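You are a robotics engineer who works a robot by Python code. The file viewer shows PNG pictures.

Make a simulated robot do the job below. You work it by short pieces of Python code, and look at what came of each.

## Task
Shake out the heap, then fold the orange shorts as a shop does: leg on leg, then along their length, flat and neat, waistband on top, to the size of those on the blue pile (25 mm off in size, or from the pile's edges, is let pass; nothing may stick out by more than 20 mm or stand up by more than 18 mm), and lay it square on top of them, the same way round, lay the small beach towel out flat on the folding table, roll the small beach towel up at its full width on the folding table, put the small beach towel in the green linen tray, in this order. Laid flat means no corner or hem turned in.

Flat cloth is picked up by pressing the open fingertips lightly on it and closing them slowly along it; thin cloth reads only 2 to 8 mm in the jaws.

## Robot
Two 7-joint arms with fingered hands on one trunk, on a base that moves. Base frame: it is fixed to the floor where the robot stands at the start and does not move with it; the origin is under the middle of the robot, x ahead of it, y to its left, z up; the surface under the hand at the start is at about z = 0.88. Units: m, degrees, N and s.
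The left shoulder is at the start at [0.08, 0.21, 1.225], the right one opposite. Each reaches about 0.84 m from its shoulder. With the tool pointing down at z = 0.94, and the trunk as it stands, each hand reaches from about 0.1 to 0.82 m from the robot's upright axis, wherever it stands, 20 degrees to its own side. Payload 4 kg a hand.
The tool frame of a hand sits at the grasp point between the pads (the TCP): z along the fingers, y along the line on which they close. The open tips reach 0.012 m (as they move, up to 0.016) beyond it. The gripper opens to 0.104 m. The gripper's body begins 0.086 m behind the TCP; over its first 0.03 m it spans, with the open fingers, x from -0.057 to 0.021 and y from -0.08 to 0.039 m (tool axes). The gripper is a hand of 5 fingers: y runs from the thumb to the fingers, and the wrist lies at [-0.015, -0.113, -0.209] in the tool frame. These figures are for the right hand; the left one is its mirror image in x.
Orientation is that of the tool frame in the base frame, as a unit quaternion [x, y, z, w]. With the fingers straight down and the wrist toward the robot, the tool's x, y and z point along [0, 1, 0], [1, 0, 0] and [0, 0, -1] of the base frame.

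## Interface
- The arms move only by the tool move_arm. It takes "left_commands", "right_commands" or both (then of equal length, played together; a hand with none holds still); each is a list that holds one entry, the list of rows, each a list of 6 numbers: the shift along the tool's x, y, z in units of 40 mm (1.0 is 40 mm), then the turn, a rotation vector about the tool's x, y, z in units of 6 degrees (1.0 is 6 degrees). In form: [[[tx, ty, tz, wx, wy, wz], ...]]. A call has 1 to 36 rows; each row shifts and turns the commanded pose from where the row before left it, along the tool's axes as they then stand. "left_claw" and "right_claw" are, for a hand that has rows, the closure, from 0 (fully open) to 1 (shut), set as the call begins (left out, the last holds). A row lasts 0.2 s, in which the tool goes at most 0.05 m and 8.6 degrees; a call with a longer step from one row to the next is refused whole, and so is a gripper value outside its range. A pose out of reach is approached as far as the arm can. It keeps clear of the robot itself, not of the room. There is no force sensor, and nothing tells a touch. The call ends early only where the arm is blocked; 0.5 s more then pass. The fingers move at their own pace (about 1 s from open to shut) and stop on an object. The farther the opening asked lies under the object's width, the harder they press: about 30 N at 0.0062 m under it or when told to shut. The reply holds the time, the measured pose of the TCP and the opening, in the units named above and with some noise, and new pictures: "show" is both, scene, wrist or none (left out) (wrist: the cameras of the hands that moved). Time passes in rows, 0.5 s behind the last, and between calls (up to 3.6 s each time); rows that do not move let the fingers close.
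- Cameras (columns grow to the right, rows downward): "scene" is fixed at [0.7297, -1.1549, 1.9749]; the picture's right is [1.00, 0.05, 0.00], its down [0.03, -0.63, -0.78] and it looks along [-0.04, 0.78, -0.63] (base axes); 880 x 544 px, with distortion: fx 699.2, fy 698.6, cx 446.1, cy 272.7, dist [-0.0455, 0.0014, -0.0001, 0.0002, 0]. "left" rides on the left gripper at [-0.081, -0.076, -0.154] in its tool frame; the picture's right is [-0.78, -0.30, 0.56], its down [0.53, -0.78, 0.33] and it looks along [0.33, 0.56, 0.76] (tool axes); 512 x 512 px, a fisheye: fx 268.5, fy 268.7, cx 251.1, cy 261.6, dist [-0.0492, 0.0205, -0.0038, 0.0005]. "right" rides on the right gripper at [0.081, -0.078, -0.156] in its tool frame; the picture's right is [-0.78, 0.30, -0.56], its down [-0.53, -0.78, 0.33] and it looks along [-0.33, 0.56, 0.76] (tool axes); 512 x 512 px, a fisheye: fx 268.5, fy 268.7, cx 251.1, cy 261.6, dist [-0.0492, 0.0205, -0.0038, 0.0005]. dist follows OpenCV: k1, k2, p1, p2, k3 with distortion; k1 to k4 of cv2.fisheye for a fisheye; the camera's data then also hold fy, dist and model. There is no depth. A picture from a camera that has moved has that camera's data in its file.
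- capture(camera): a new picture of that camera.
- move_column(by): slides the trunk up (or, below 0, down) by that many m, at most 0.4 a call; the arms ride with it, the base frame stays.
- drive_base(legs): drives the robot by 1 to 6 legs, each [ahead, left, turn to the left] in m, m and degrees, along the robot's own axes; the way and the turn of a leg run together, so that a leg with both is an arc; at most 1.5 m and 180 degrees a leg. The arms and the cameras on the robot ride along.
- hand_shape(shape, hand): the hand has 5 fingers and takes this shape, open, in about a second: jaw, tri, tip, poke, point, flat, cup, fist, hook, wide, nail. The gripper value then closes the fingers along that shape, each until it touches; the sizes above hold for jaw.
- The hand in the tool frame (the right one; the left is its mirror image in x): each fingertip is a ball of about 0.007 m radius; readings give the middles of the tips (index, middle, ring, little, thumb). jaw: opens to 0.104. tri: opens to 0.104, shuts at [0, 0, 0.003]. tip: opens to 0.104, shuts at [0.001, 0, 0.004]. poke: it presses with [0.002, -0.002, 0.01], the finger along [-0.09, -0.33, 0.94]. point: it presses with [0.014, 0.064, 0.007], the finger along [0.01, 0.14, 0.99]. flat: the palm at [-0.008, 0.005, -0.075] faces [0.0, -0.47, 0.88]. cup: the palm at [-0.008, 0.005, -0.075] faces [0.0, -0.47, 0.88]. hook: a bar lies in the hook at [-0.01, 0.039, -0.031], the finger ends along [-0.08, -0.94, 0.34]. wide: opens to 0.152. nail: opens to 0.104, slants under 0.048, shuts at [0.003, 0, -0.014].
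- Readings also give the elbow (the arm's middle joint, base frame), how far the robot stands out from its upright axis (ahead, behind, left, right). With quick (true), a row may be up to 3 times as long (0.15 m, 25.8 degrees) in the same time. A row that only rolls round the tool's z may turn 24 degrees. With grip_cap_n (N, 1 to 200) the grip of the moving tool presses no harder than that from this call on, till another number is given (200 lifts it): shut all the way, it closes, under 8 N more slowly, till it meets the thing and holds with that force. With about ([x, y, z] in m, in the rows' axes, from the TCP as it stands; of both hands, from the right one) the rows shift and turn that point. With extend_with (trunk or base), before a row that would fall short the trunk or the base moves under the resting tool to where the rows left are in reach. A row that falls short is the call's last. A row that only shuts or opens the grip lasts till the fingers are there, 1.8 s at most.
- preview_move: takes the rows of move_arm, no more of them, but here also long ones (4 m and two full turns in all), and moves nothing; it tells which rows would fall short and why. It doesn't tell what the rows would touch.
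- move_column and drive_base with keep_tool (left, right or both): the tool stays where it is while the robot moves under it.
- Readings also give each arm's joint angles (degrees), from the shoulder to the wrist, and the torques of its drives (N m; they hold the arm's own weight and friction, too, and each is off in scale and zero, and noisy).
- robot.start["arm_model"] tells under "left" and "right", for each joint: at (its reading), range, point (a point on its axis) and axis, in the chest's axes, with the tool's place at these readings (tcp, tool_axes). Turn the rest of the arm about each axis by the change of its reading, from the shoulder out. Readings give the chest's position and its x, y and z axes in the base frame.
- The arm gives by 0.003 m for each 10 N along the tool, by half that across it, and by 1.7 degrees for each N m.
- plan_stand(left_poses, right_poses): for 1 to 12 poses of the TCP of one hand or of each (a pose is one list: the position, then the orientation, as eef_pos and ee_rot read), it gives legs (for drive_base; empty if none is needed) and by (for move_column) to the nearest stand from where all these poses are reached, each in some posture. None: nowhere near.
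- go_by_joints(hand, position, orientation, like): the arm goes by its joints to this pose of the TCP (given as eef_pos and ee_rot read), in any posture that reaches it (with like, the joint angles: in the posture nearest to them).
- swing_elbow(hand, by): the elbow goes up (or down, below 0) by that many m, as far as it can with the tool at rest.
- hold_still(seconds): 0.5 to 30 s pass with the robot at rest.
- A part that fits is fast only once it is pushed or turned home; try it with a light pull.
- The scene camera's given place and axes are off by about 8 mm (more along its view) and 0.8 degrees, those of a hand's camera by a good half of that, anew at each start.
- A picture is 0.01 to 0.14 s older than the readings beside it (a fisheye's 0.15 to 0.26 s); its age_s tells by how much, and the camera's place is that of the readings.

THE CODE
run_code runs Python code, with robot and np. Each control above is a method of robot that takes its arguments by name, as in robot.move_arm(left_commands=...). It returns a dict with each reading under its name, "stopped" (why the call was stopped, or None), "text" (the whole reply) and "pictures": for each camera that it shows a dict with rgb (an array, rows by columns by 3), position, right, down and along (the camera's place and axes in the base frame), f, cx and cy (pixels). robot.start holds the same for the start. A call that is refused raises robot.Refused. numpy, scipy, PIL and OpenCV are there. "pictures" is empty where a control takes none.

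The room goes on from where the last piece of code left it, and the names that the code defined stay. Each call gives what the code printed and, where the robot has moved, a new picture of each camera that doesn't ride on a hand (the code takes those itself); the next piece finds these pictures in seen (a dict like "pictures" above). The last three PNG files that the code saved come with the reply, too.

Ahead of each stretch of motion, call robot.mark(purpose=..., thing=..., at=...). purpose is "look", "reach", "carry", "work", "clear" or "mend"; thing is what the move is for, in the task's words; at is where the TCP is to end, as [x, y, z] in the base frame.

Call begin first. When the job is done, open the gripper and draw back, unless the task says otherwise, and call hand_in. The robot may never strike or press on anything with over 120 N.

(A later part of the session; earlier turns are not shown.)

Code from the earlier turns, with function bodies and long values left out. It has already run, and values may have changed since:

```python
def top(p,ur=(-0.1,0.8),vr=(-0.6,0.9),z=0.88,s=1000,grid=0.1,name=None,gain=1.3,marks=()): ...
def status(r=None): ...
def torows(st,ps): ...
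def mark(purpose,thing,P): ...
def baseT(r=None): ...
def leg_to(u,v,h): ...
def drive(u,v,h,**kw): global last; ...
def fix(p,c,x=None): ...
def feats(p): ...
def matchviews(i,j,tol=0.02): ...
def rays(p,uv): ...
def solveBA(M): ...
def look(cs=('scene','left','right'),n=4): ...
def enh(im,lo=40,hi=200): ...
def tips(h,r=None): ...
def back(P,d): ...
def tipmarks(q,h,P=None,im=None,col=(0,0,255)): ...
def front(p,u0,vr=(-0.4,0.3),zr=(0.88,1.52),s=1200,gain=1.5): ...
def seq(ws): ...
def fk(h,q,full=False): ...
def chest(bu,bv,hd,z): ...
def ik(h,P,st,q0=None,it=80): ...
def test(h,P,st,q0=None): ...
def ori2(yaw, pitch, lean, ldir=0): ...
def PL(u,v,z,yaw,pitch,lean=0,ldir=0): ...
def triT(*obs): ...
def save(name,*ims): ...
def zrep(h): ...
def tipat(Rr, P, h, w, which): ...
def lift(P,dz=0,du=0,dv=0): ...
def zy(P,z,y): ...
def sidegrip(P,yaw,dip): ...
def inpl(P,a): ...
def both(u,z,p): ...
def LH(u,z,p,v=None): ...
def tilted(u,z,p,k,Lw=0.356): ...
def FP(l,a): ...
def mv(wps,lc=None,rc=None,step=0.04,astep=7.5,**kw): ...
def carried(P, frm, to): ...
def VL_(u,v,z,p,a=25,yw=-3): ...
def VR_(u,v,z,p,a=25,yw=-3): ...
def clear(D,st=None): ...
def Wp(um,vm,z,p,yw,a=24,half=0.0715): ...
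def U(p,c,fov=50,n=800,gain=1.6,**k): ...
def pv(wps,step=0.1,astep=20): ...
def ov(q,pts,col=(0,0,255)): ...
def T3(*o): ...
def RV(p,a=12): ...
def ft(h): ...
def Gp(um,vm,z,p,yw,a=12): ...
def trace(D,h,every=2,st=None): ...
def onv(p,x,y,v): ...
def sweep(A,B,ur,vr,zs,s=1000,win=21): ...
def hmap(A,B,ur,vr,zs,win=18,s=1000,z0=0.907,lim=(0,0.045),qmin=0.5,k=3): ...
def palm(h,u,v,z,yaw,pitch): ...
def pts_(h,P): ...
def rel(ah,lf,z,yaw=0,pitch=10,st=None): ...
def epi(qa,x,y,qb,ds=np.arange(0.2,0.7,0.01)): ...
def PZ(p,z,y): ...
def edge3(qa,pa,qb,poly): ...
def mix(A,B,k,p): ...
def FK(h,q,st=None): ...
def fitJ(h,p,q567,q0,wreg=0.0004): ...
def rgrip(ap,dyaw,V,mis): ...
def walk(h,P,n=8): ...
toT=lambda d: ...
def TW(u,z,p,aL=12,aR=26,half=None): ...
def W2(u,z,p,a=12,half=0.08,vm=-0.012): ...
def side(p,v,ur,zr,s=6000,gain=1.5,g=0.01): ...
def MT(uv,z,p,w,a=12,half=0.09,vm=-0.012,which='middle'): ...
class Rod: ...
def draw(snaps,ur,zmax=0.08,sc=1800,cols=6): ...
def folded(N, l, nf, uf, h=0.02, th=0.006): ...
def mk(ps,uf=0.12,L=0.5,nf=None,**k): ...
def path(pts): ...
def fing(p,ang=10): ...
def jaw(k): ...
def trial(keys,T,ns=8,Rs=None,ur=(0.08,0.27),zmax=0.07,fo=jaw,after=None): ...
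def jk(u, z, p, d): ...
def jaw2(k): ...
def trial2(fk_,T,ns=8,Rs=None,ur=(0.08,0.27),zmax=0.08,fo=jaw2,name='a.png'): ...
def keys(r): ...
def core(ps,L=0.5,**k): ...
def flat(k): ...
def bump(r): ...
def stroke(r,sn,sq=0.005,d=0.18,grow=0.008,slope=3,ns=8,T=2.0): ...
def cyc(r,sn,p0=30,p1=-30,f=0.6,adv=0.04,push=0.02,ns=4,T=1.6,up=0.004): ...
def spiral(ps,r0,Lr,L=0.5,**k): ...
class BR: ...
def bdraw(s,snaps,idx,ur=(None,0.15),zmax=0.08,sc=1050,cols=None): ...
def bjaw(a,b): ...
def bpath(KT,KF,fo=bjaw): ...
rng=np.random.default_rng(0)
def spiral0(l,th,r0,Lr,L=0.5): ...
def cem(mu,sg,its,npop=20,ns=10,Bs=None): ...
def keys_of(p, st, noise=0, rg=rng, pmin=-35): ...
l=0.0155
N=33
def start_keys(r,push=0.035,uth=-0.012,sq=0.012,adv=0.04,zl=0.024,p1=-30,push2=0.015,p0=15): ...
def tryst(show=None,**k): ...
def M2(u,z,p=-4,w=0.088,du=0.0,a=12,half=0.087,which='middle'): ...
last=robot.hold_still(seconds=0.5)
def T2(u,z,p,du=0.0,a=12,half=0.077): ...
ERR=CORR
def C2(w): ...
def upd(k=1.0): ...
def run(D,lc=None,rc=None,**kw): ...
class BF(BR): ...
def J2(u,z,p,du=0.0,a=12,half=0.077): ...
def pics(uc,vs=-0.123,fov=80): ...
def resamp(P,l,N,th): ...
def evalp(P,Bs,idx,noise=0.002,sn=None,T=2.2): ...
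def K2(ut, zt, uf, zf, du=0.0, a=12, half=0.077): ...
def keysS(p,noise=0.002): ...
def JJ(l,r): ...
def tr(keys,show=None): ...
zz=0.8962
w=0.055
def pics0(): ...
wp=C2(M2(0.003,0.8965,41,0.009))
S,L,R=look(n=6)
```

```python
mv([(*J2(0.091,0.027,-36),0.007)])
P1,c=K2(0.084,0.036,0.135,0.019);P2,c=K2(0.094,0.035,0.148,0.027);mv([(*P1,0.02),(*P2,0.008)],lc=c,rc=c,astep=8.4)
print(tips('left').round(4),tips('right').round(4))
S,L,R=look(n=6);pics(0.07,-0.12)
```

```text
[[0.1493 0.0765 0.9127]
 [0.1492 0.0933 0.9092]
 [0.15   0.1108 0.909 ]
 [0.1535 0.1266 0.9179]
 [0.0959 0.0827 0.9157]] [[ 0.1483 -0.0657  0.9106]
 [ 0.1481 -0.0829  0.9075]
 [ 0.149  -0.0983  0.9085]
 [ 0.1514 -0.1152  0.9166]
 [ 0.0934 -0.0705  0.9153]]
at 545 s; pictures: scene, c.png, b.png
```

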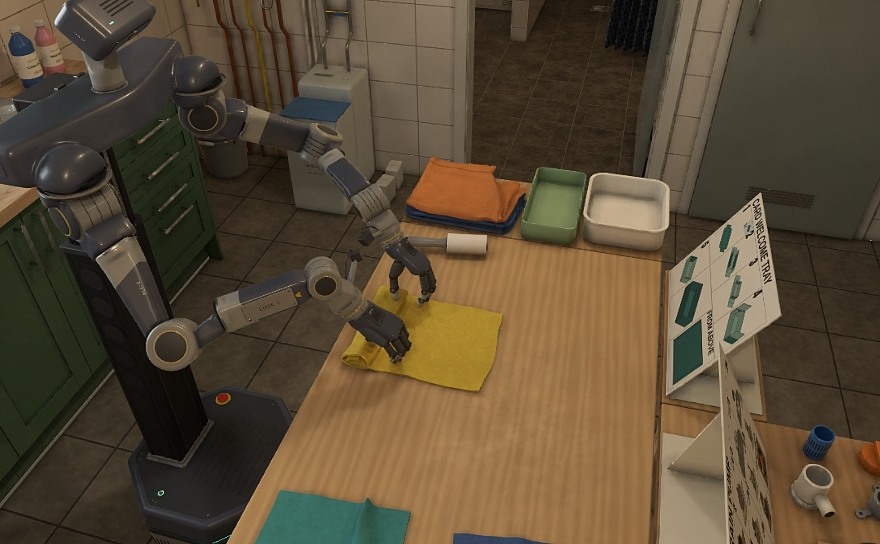

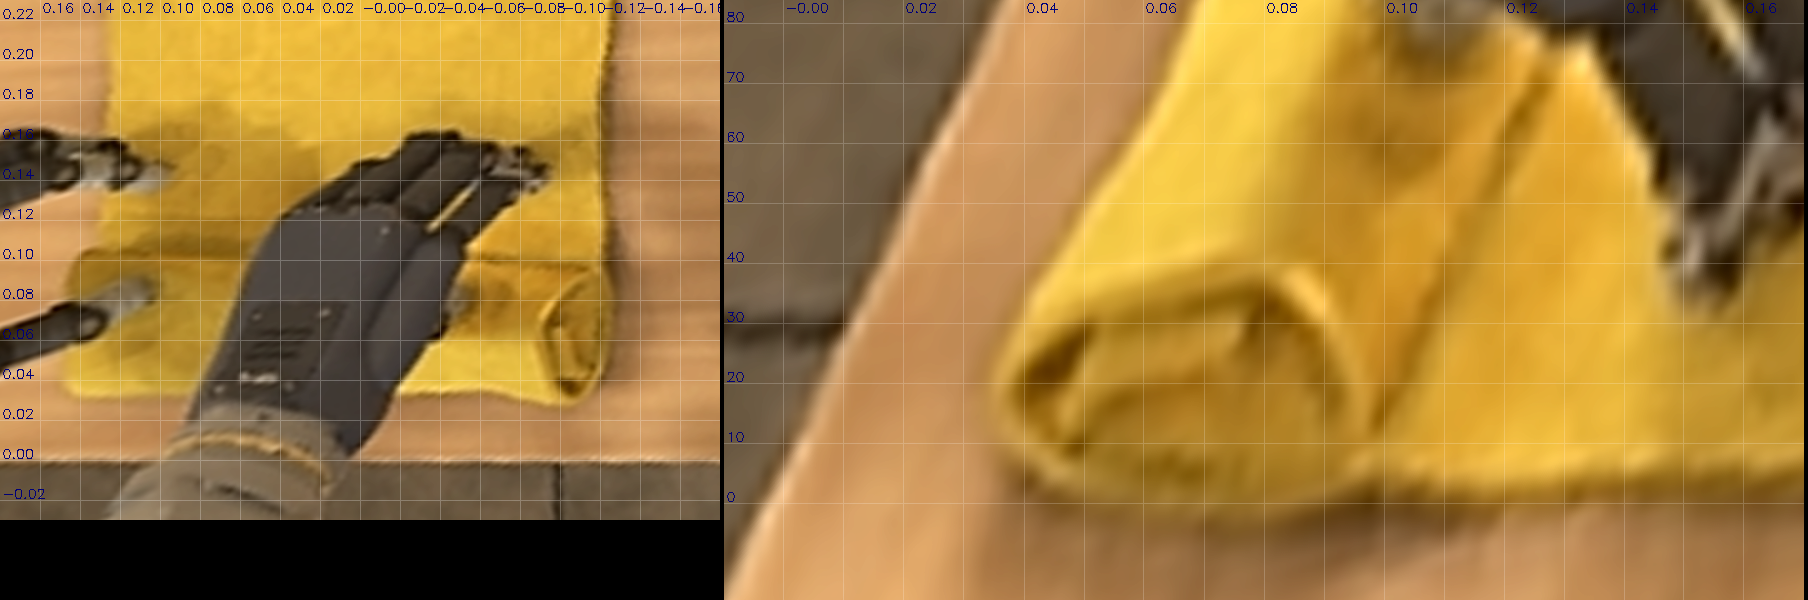

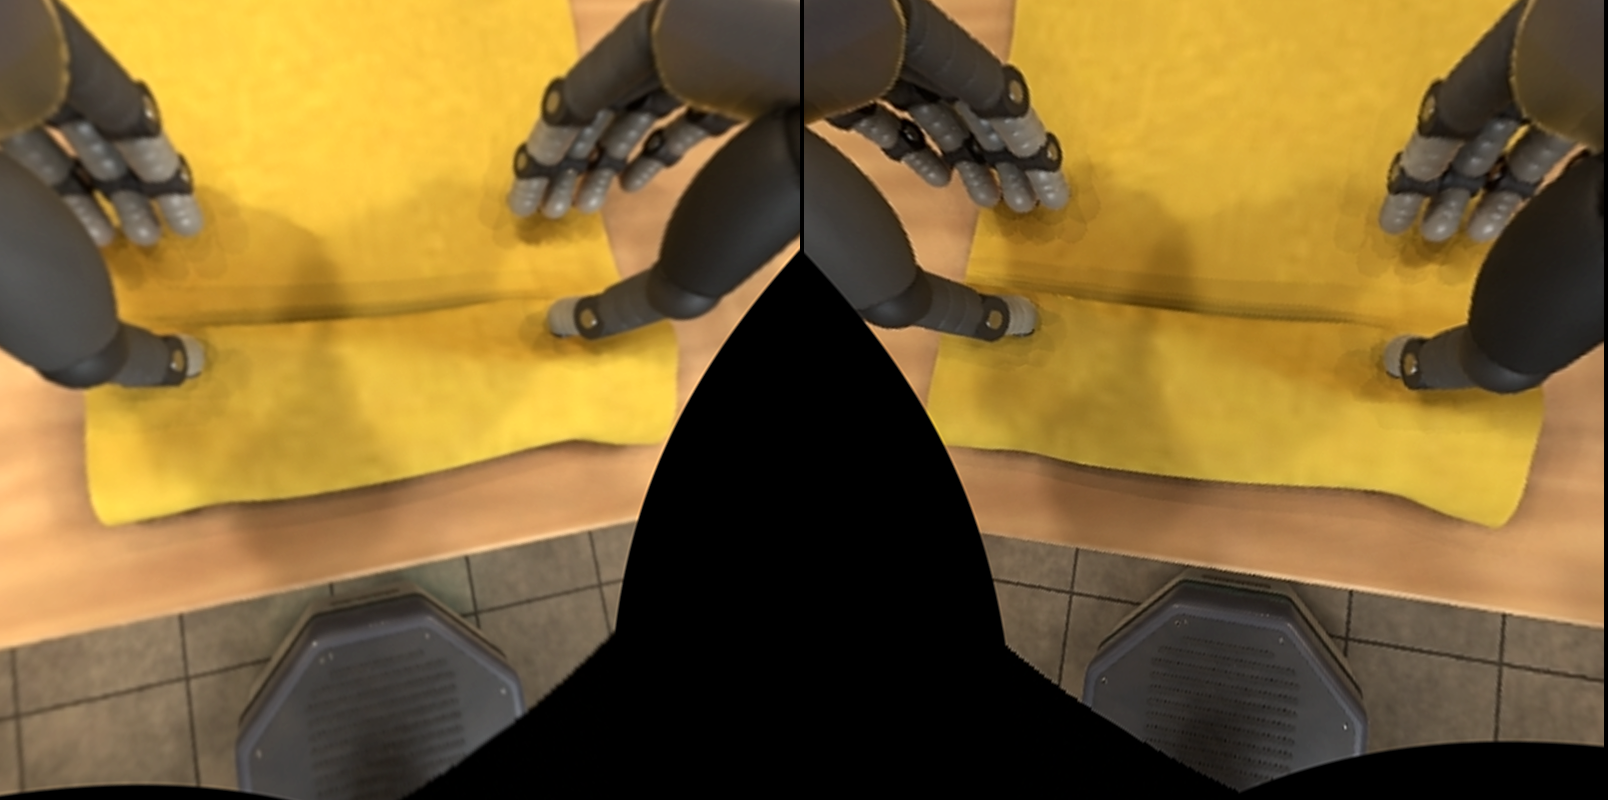

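```python
w=0.06;VM=0.005
def topress(u,zz,du=0.0,w=0.06,u_from=None,zh=0.938):
    uf=(tips('left')[1,0]+tips('right')[1,0])/2
    mv([(*C2(M2(uf-0.005,zh-0.008,-2,w)),0.015),(*C2(M2((uf+u)/2,zh+0.003,0,w)),0.03),(*C2(M2(u+0.004,zh-0.003,1,w,du)),0.03),(*C2(M2(u,zz+0.012,2,w,du)),0.016),(*C2(M2(u,zz,2,w,du)),0.005)],lc=1-w/0.104,rc=1-w/0.104)
    zrep('left');zrep('right')
mark('reach','small beach towel',M2(0.003,0.9,41,0.02)[1])
zz=0.8995;topress(0.076,zz)
mv([(*C2(M2(0.05,zz,8,w)),0.012),(*C2(M2(0.025,zz,23,w)),0.01),(*C2(M2(0.002,zz,41,w)),0.008)],astep=5)
status();print(tips('left').round(4),tips('right').round(4))
S,L,R=look(n=6);pics0()
```

```text
left cmd z 0.9014 z 0.9059 tips z [0.9048 0.901  0.9023 0.9097 0.9014] w 0.0608 tq [0.16, 7.88, 3.92, 3.44, -0.47, 0.68, -0.15]
right cmd z 0.9039 z 0.9054 tips z [0.9052 0.9011 0.9017 0.9104 0.9007] w 0.06 tq [0.33, 4.96, 1.47, 3.07, -0.29, 0.84, -0.02]
left T [-0.0273  0.0838  0.8795] ypr [ -0.1  41.8 -11.9] err mm [2.7 1.8 2.6] ang 0.8 w 0.0618 J [86, 34, -145, 99, -74, -46, 116] elb [-0.4   0.39  1.04]
right T [-0.0292 -0.0727  0.8799] ypr [ 0.8 41.5 11. ] err mm [ 0.8 -0.7  0.5] ang 0.9 w 0.0612 J [16, -25, -26, 98, 12, 3, -14] elb [-0.54 -0.18  1.01]
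base T [-0.483 -0.004] 0.0 chest z 1.2729 t 549.5 stopped None
[[ 0.0021  0.077   0.9031]
 [ 0.0043  0.0934  0.8989]
 [ 0.0045  0.111   0.9004]
 [ 0.0013  0.1282  0.908 ]
 [-0.0539  0.0832  0.8521]] [[ 0.0012 -0.0658  0.9023]
 [ 0.003  -0.0822  0.8995]
 [ 0.002  -0.0987  0.9005]
 [-0.0011 -0.1166  0.9093]
 [-0.0562 -0.0724  0.852 ]]
at 550 s; pictures: scene, c.png, b.png
```

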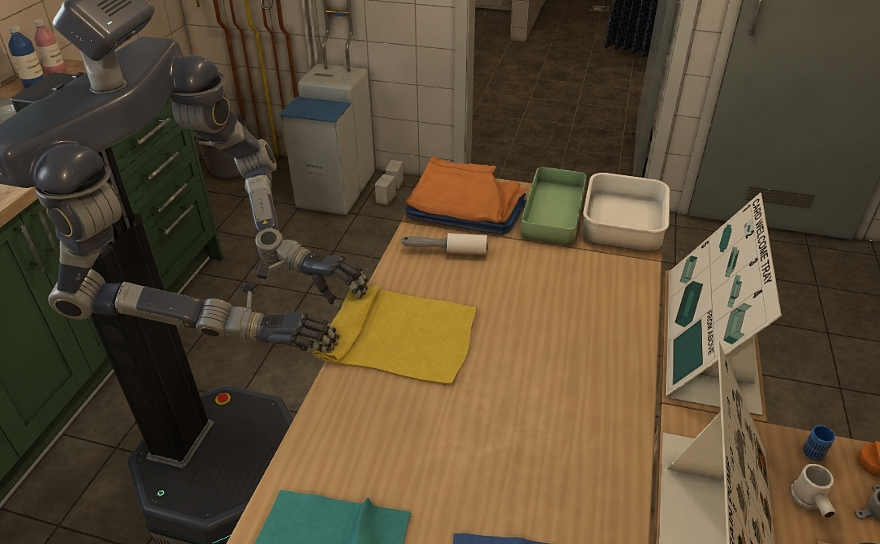

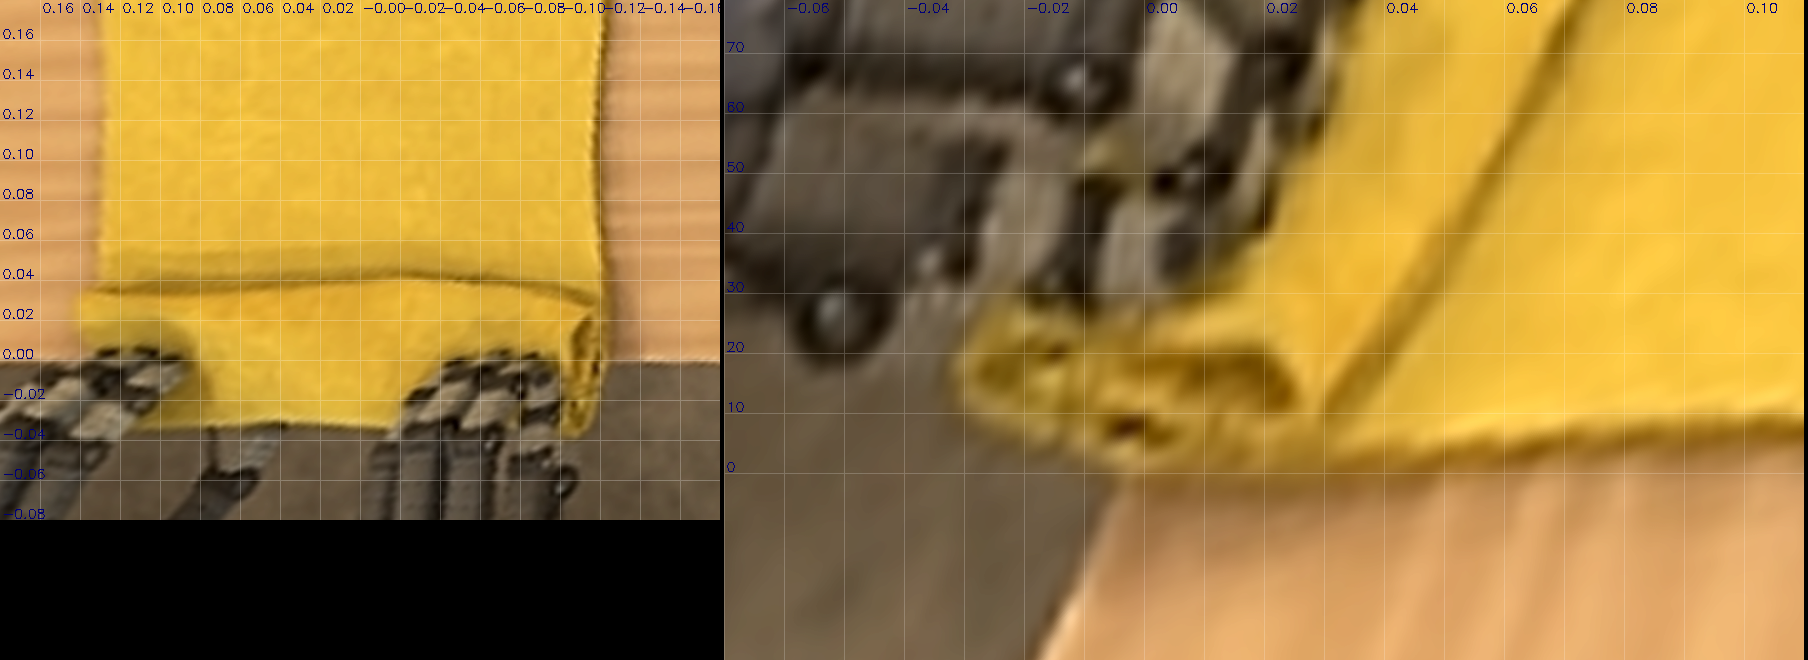

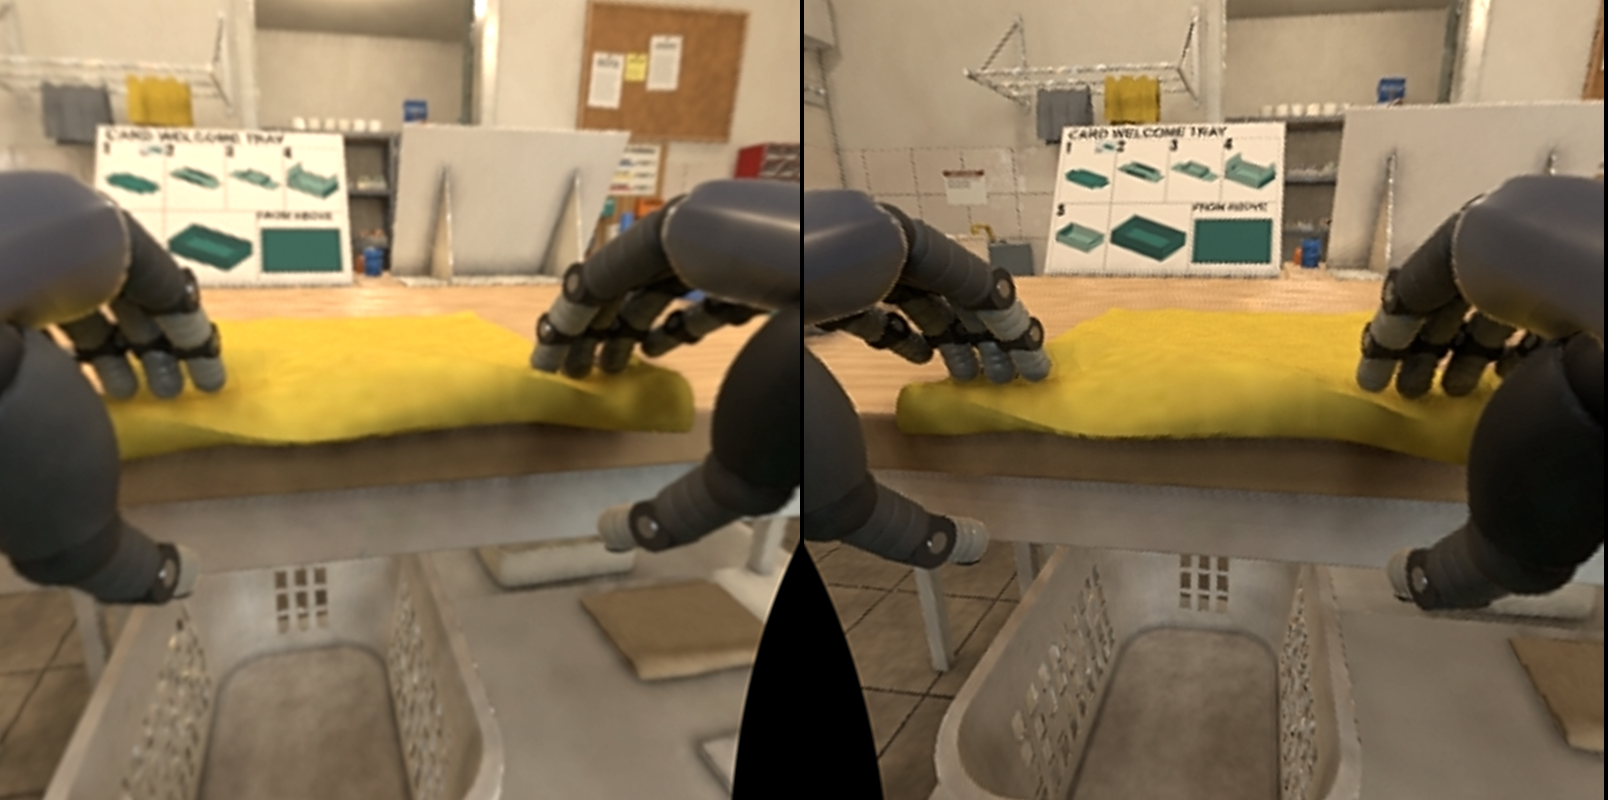

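```python
wp=C2(M2(0.002,0.8995,41,0.013))
mv([(*wp,0.012),wp,wp],lc=0.89,rc=0.89)
print(tips('left').round(4),tips('right').round(4))
S,L,R=look(n=4);a=side(S,-0.12,(-0.07,0.08),(0.85,0.96));a2=U(L,(0.0,0.0,0.89),fov=75,n=660,gain=1.3)
save('a.png',a,a2)
assert last['left_gripper_width']>0.004 and last['right_gripper_width']>0.004
mark('work','small beach towel',J2(0.099,0.029,-36)[1])
mv([(*J2(-0.003,0.027,33),0.014),(*J2(0.014,0.042,20),0.014),(*J2(0.04,0.049,3),0.014),(*J2(0.067,0.046,-15),0.014),(*J2(0.087,0.036,-30),0.013),(*J2(0.098,0.029,-36),0.008)],astep=7)
print(tips('left').round(4),tips('right').round(4))
S,L,R=look(n=6);pics(0.08,-0.12)
```

```text
[[-0.0011  0.0775  0.9013]
 [ 0.0021  0.094   0.8998]
 [ 0.0028  0.1113  0.8988]
 [-0.0068  0.1293  0.9036]
 [-0.0187  0.0839  0.8887]] [[-0.0022 -0.0674  0.9032]
 [ 0.0013 -0.0834  0.9016]
 [ 0.0012 -0.1012  0.9006]
 [-0.0078 -0.1178  0.9056]
 [-0.0196 -0.0718  0.8884]]
[[0.1075 0.0763 0.9068]
 [0.106  0.0937 0.9038]
 [0.105  0.1109 0.905 ]
 [0.1071 0.1274 0.9134]
 [0.0865 0.0832 0.9204]] [[ 0.1081 -0.065   0.9033]
 [ 0.1049 -0.081   0.9018]
 [ 0.1045 -0.0992  0.9024]
 [ 0.1072 -0.1152  0.9114]
 [ 0.0871 -0.0709  0.9173]]
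at 555 s; pictures: scene, a.png, c.png, b.png
```

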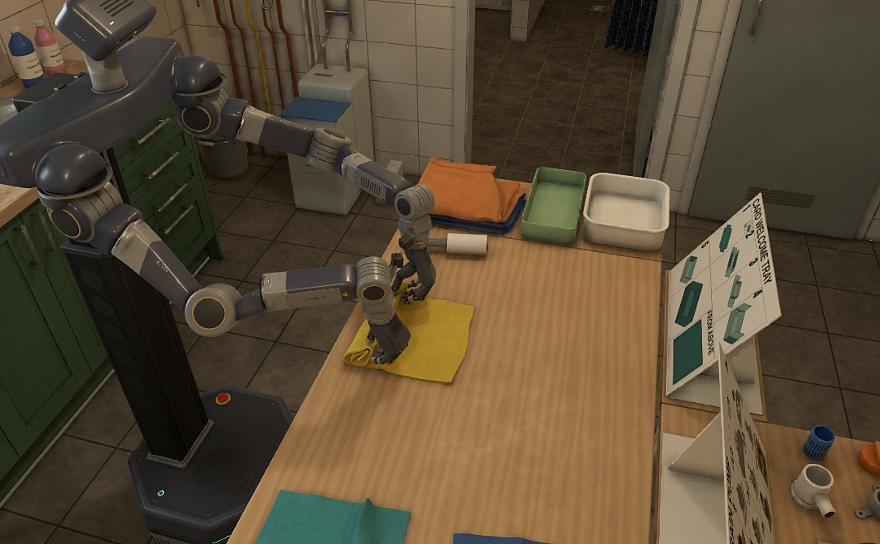

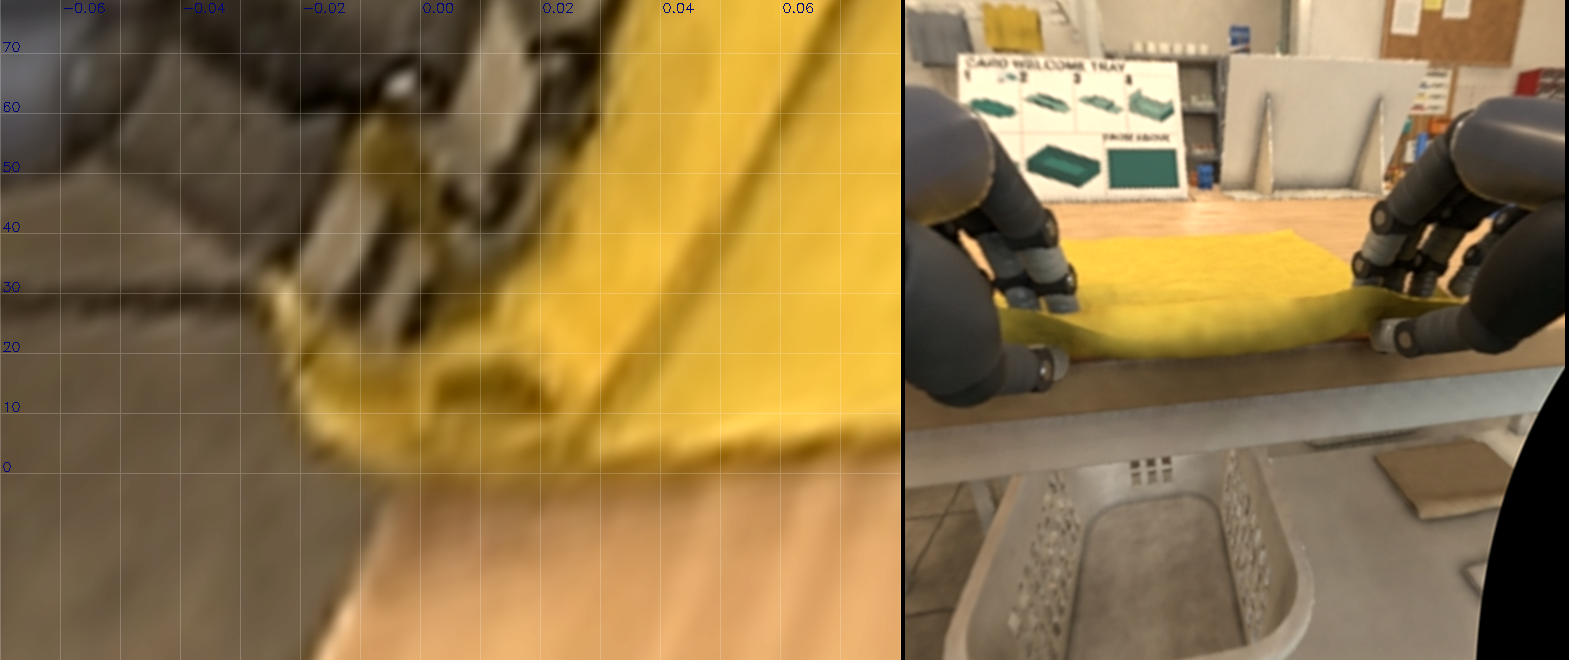

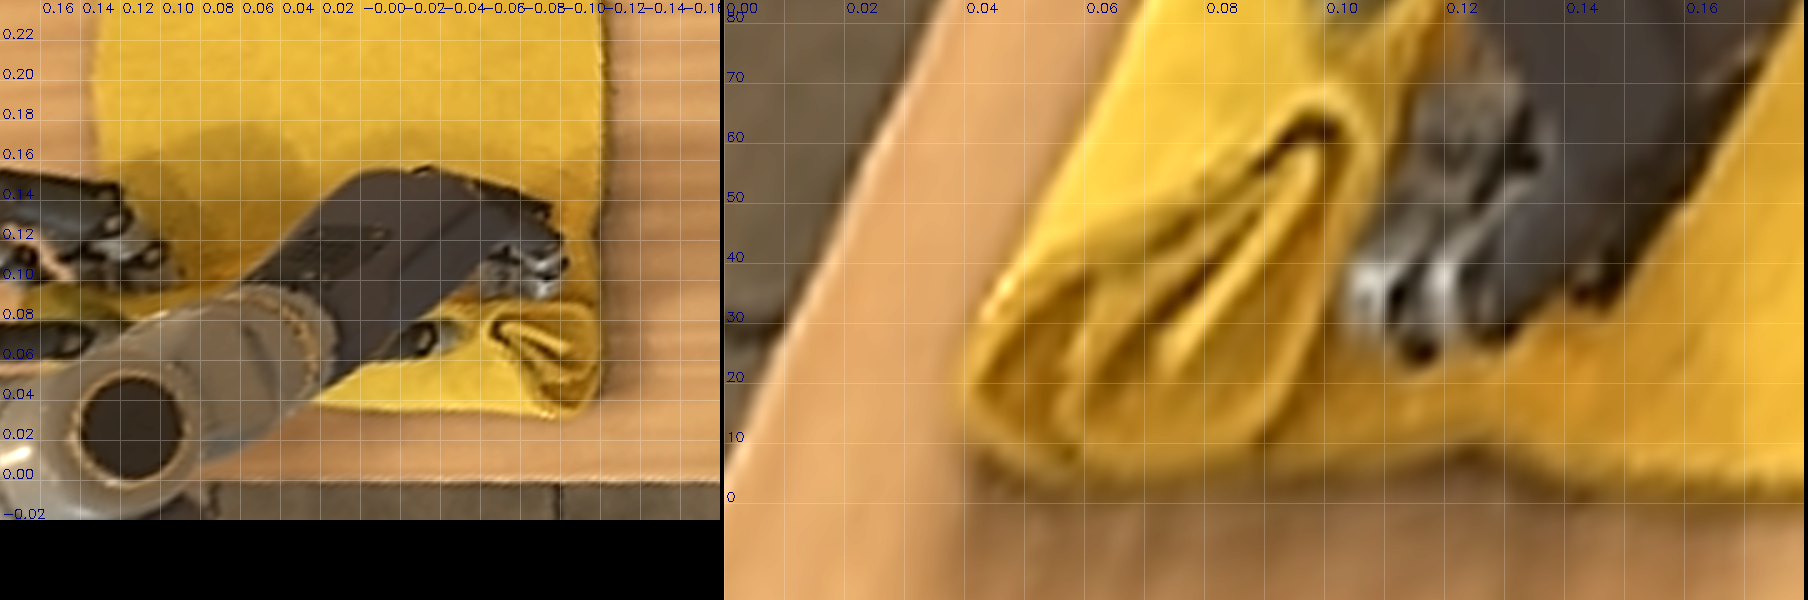

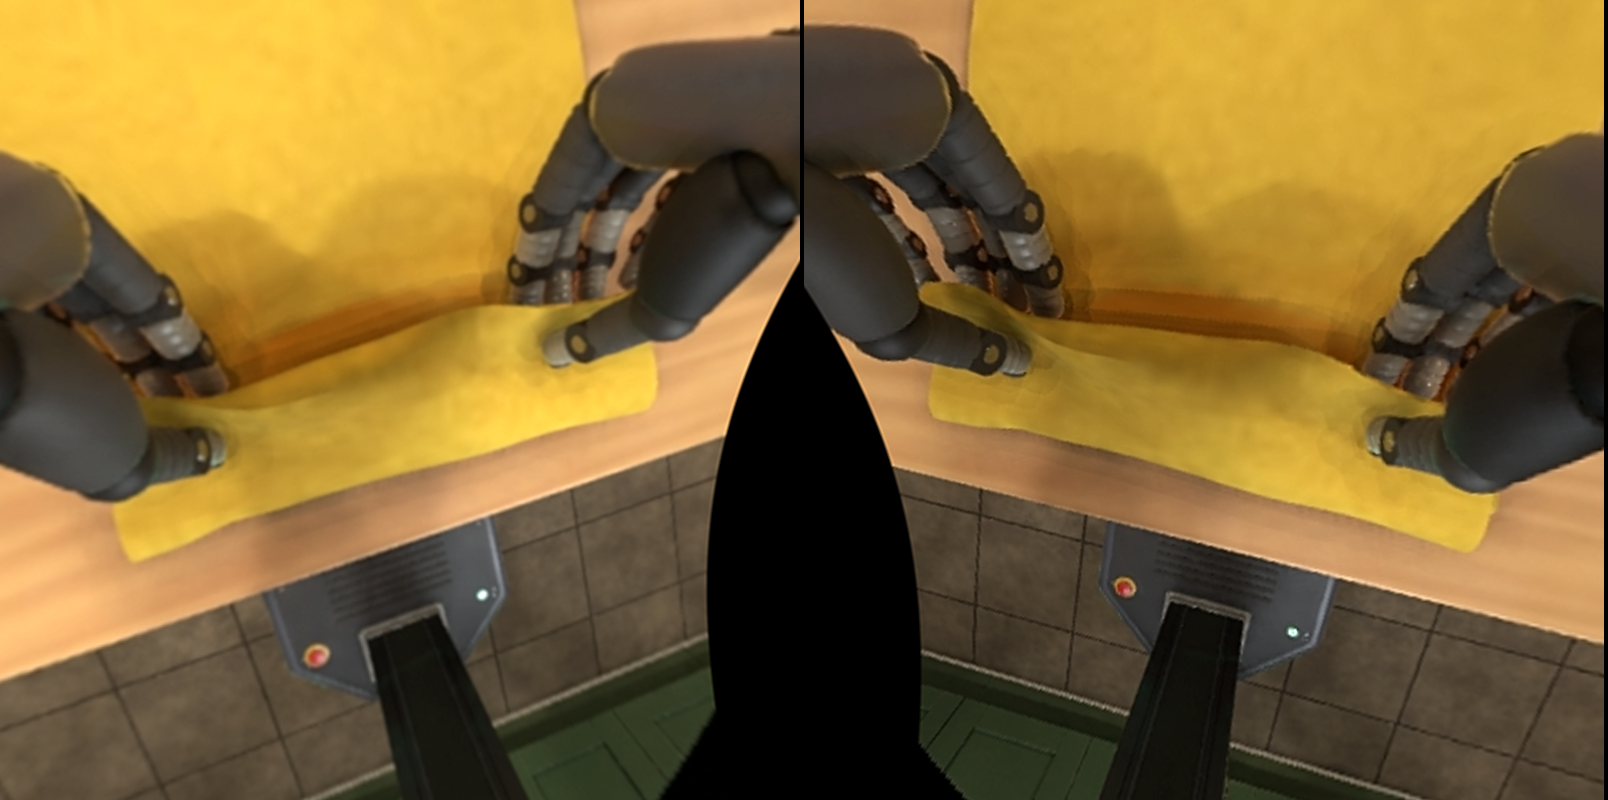

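```python
P1,c=K2(0.092,0.039,0.146,0.02);P2,c=K2(0.104,0.039,0.16,0.029);mv([(*P1,0.02),(*P2,0.008)],lc=c,rc=c,astep=8.4)
print(tips('left').round(4),tips('right').round(4))
S,L,R=look(n=6);pics(0.08,-0.12);save('a.png',top(S,(-0.05,0.35),(-0.18,0.18),0.886,1600,0.05,gain=1.4))
```

```text
[[0.1604 0.0772 0.9146]
 [0.1606 0.0935 0.9126]
 [0.1604 0.1102 0.9124]
 [0.1651 0.1288 0.9204]
 [0.1034 0.0839 0.9211]] [[ 0.1606 -0.0649  0.913 ]
 [ 0.1603 -0.0823  0.9094]
 [ 0.1615 -0.0988  0.9096]
 [ 0.1643 -0.1163  0.9185]
 [ 0.1035 -0.0703  0.9189]]
at 557 s; pictures: scene, c.png, b.png, a.png
```

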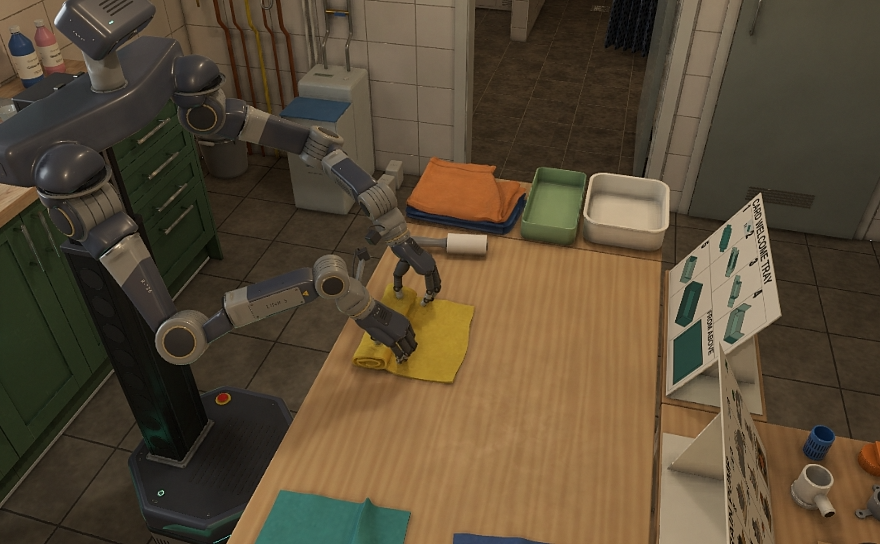

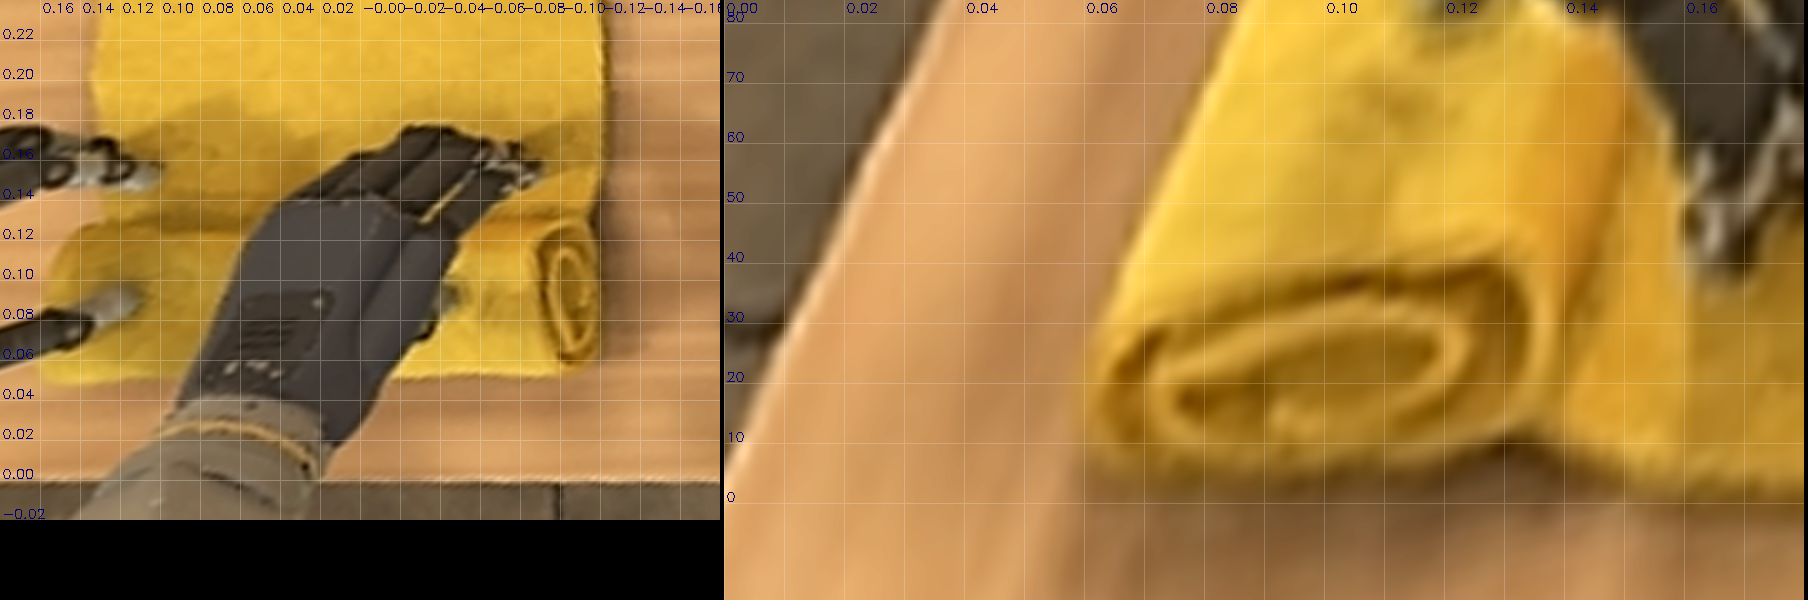

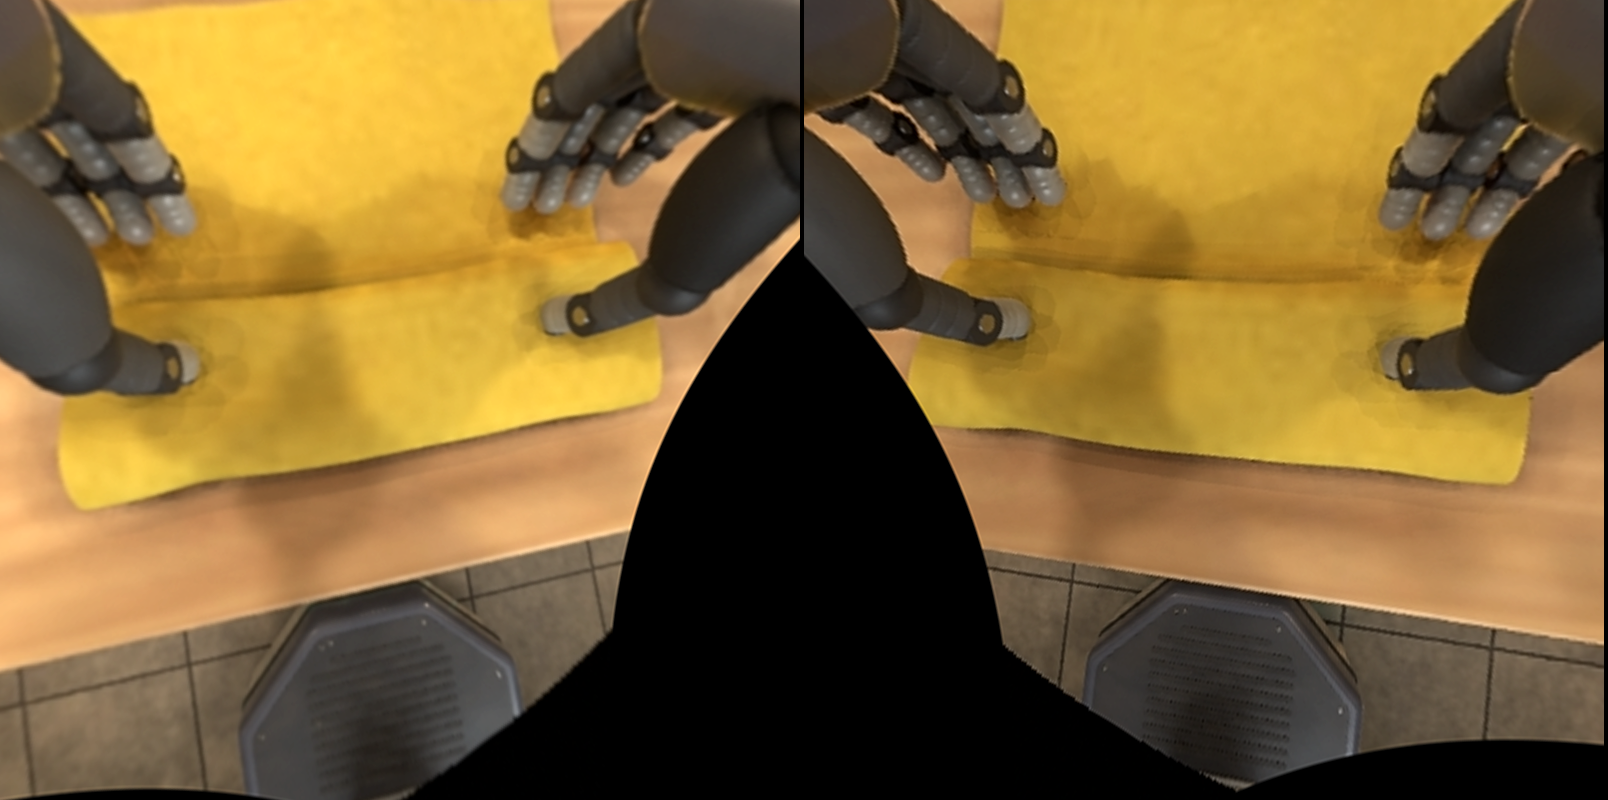

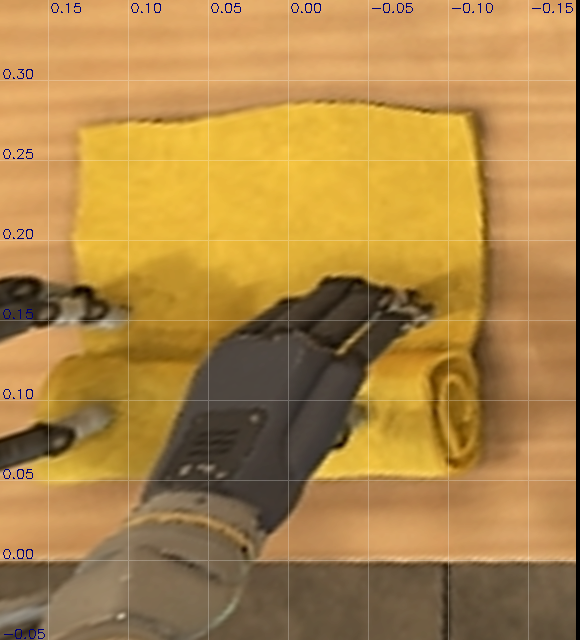

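```python
XS=[];PP=[];AF=[]
for k in range(24):
    th=rng.uniform(0.0048,0.0054);j=rng.normal(0,0.002)
    pts=[0.09+j+0.0135j,0.113+0.014j,0.122+0.021j,0.114+0.0275j,0.085+0.0235j,0.074+0.019j,0.071+0.012j,0.08+0.008j,0.12+0.008j,0.131+0.013j,0.134+0.025j,0.124+0.034j,0.085+0.0295j,0.066+0.024j,0.06+0.013j,0.066+0.0025j]
    XS.append(resamp(pts,l,N,th));PP.append((rng.uniform(0.015,0.02),th,rng.uniform(0.5,0.9),rng.uniform(0.8,1.2)));AF.append(rng.uniform(0.0,0.2))
G4=BF(XS,l,*np.array(PP).T,af=AF,dt=3.5e-4);sn=[];G4.go(None,0.6,sn);st=G4.stats();print(st['turn'].round(),st['W'].round(3),st['h'].round(3),st['far'].round(3))
G4=G4.sub(np.nonzero((st['turn']>690)&(st['rev']<40))[0]);print(G4.B)
def edgeflip(r,nl,path_,after,sn=None,ns=12,T=2.4,depth=0.036):
    st=r.stats();o=np.ones(r.B);uf=st['u0']+depth;zf=0.007+nl*r.th-0.002;y=np.exp(1j*np.radians(41));d=0.014+nl*r.th-0.0035
    KF=[uf+0.05j,uf+1j*zf,uf+1j*zf];KT=[KF[0]-0.075*y,KF[1]-0.075*y,KF[2]-d*y]
    for u,z,p in path_:
        y=np.exp(1j*np.radians(p));m=uf+u+1j*z;KT.append(m-y*d/2);KF.append(m+y*d/2)
    for a,b,c_,d_ in after: KT.append(uf+a+1j*b);KF.append(uf+c_+1j*d_)
    KT+=[KT[-1]+0.04j,KT[-1]+0.05j];KF+=[KF[-1]+0.04j,KF[-1]+0.05j];r.go(bpath(KT,KF),T,sn,ns);r.go(None,0.3);s=r.stats()
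    print('turn',np.median(s['turn']).round(),'W',np.median(s['W']).round(3),'h',np.median(s['h']).round(3),'tail past front',np.median(s['far']-s['u1']).round(3),'rev',np.median(s['rev']).round(),'slide',np.median(s['far']-st['far']).round(3),'u0',np.median(s['u0']-uf).round(3));return r
sn=[];r1=edgeflip(G4.sub(np.arange(G4.B)),5,[(-0.005,0.029,33),(0.012,0.046,20),(0.04,0.054,3),(0.07,0.048,-15),(0.1,0.031,-36)],[(0.095,0.042,0.15,0.02),(0.105,0.042,0.165,0.03)],sn)
save('a.png',bdraw(r1,sn,range(5),ur=(0.04,0.25),zmax=0.085,sc=750))
sn=[];r2=edgeflip(G4.sub(np.arange(G4.B)),5,[(-0.005,0.029,33),(0.01,0.045,20),(0.034,0.047,0),(0.062,0.042,-20),(0.086,0.031,-36)],[(0.083,0.042,0.14,0.02),(0.098,0.042,0.16,0.03)],sn)
save('b.png',bdraw(r2,sn,range(5),ur=(0.04,0.25),zmax=0.085,sc=750))
```

```text
[721. 728. 721. 725. 721. 568. 721. 563. 721. 722. 722. 721. 722. 721.
 721. 722. 721. 721. 722. 721. 722. 721. 721. 721.] [0.075 0.075 0.077 0.076 0.074 0.075 0.077 0.075 0.075 0.075 0.075 0.077
 0.073 0.077 0.075 0.076 0.075 0.075 0.075 0.072 0.075 0.074 0.073 0.077] [0.034 0.033 0.029 0.032 0.035 0.031 0.03  0.03  0.035 0.031 0.034 0.032
 0.036 0.03  0.035 0.031 0.033 0.036 0.031 0.027 0.033 0.036 0.038 0.031] [0.324 0.322 0.324 0.322 0.325 0.34  0.325 0.34  0.325 0.324 0.324 0.324
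 0.324 0.325 0.324 0.324 0.324 0.323 0.324 0.324 0.324 0.324 0.324 0.324]
22
turn 727.0 W 0.074 h 0.037 tail past front 0.173 rev 0.0 slide 0.0 u0 -0.017
turn 835.0 W 0.074 h 0.039 tail past front 0.161 rev 0.0 slide 0.0 u0 -0.003
at 557 s; pictures: a.png, b.png
```

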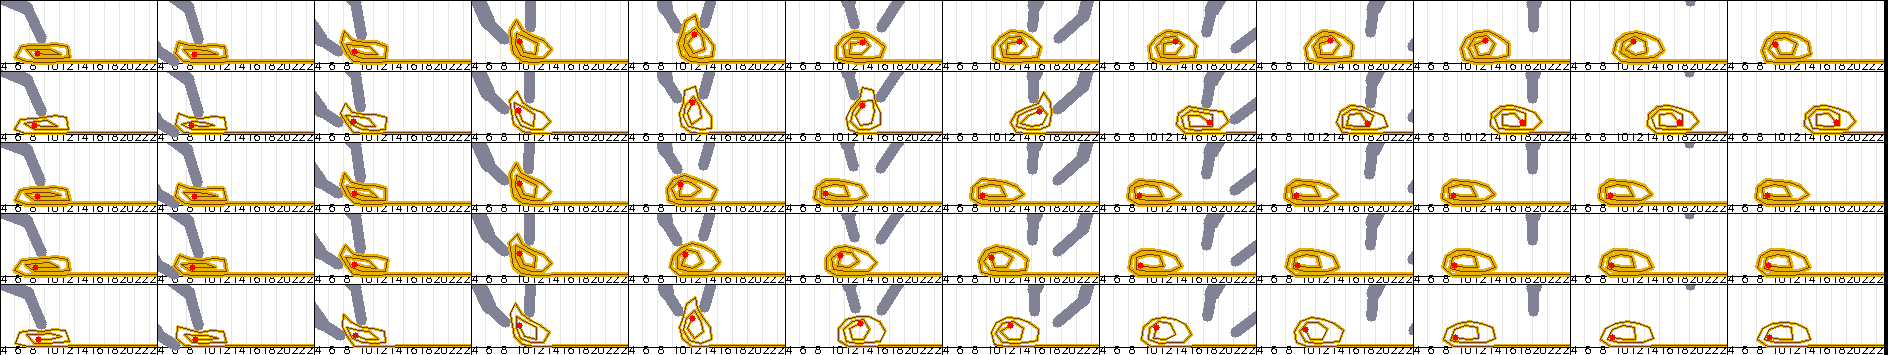

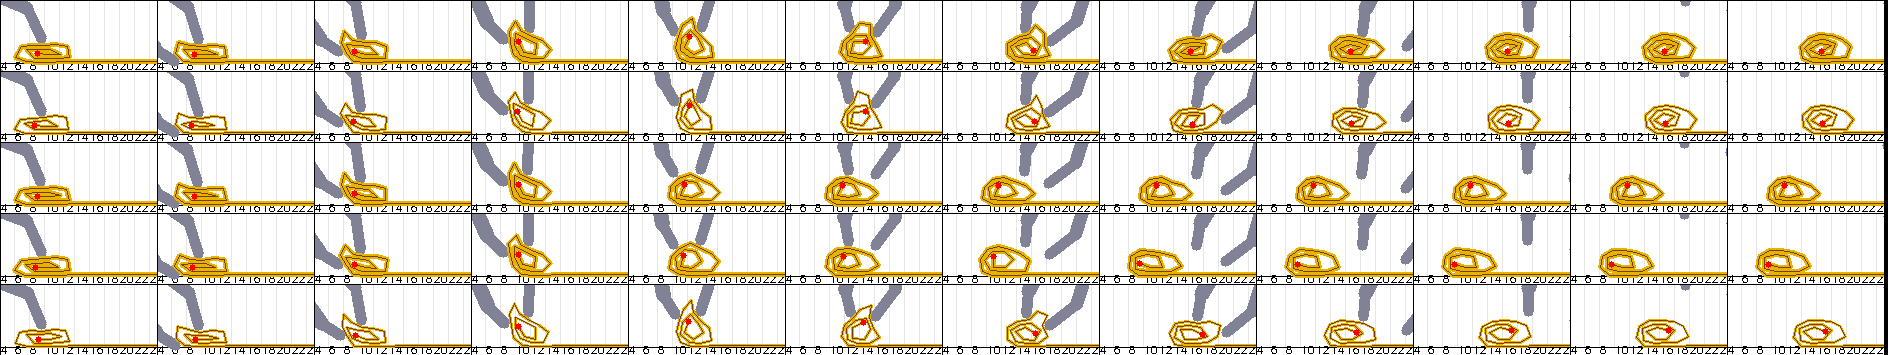

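```python
w=0.068;VM=0.008
mark('reach','small beach towel',M2(0.003,0.9,41,0.02)[1])
zz=0.9025;topress(0.101,zz,-0.001,w,zh=0.94)
mv([(*C2(M2(0.06,zz,7,w)),0.014),(*C2(M2(0.03,zz,22,w)),0.01),(*C2(M2(0.003,zz,40,w)),0.008)],astep=5)
status();print(tips('left').round(4),tips('right').round(4))
S,L,R=look(n=6);pics0()
```

```text
left cmd z 0.9043 z 0.9082 tips z [0.9078 0.9048 0.9046 0.9143 0.9031] w 0.0675 tq [-0.15, 7.66, 3.91, 3.03, -0.34, 0.49, -0.18]
right cmd z 0.9068 z 0.9092 tips z [0.9093 0.9058 0.9058 0.9144 0.9036] w 0.0689 tq [1.13, 6.15, 1.84, 2.65, -0.55, 0.24, 0.02]
left T [-0.0306  0.0856  0.8811] ypr [  0.2  41.2 -12.3] err mm [1.8 0.5 3.2] ang 1.2 w 0.0688 J [86, 35, -146, 100, -73, -47, 116] elb [-0.4   0.39  1.04]
right T [-0.0314 -0.069   0.8814] ypr [ 0.6 40.6 11.3] err mm [1.  0.1 1. ] ang 0.8 w 0.0715 J [19, -26, -29, 99, 0, 2, -4] elb [-0.54 -0.18  1.01]
base T [-0.483 -0.004] 0.0 chest z 1.2749 t 561.7 stopped None
[[ 0.0017  0.0798  0.9059]
 [ 0.0037  0.095   0.9038]
 [ 0.004   0.1133  0.9034]
 [-0.001   0.1306  0.912 ]
 [-0.0602  0.0853  0.8515]] [[ 1.200e-03 -6.200e-02  9.062e-01]
 [ 3.700e-03 -7.990e-02  9.037e-01]
 [ 4.600e-03 -9.670e-02  9.036e-01]
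 [-6.000e-04 -1.137e-01  9.117e-01]
 [-6.120e-02 -6.810e-02  8.513e-01]]
at 562 s; pictures: scene, c.png, b.png
```

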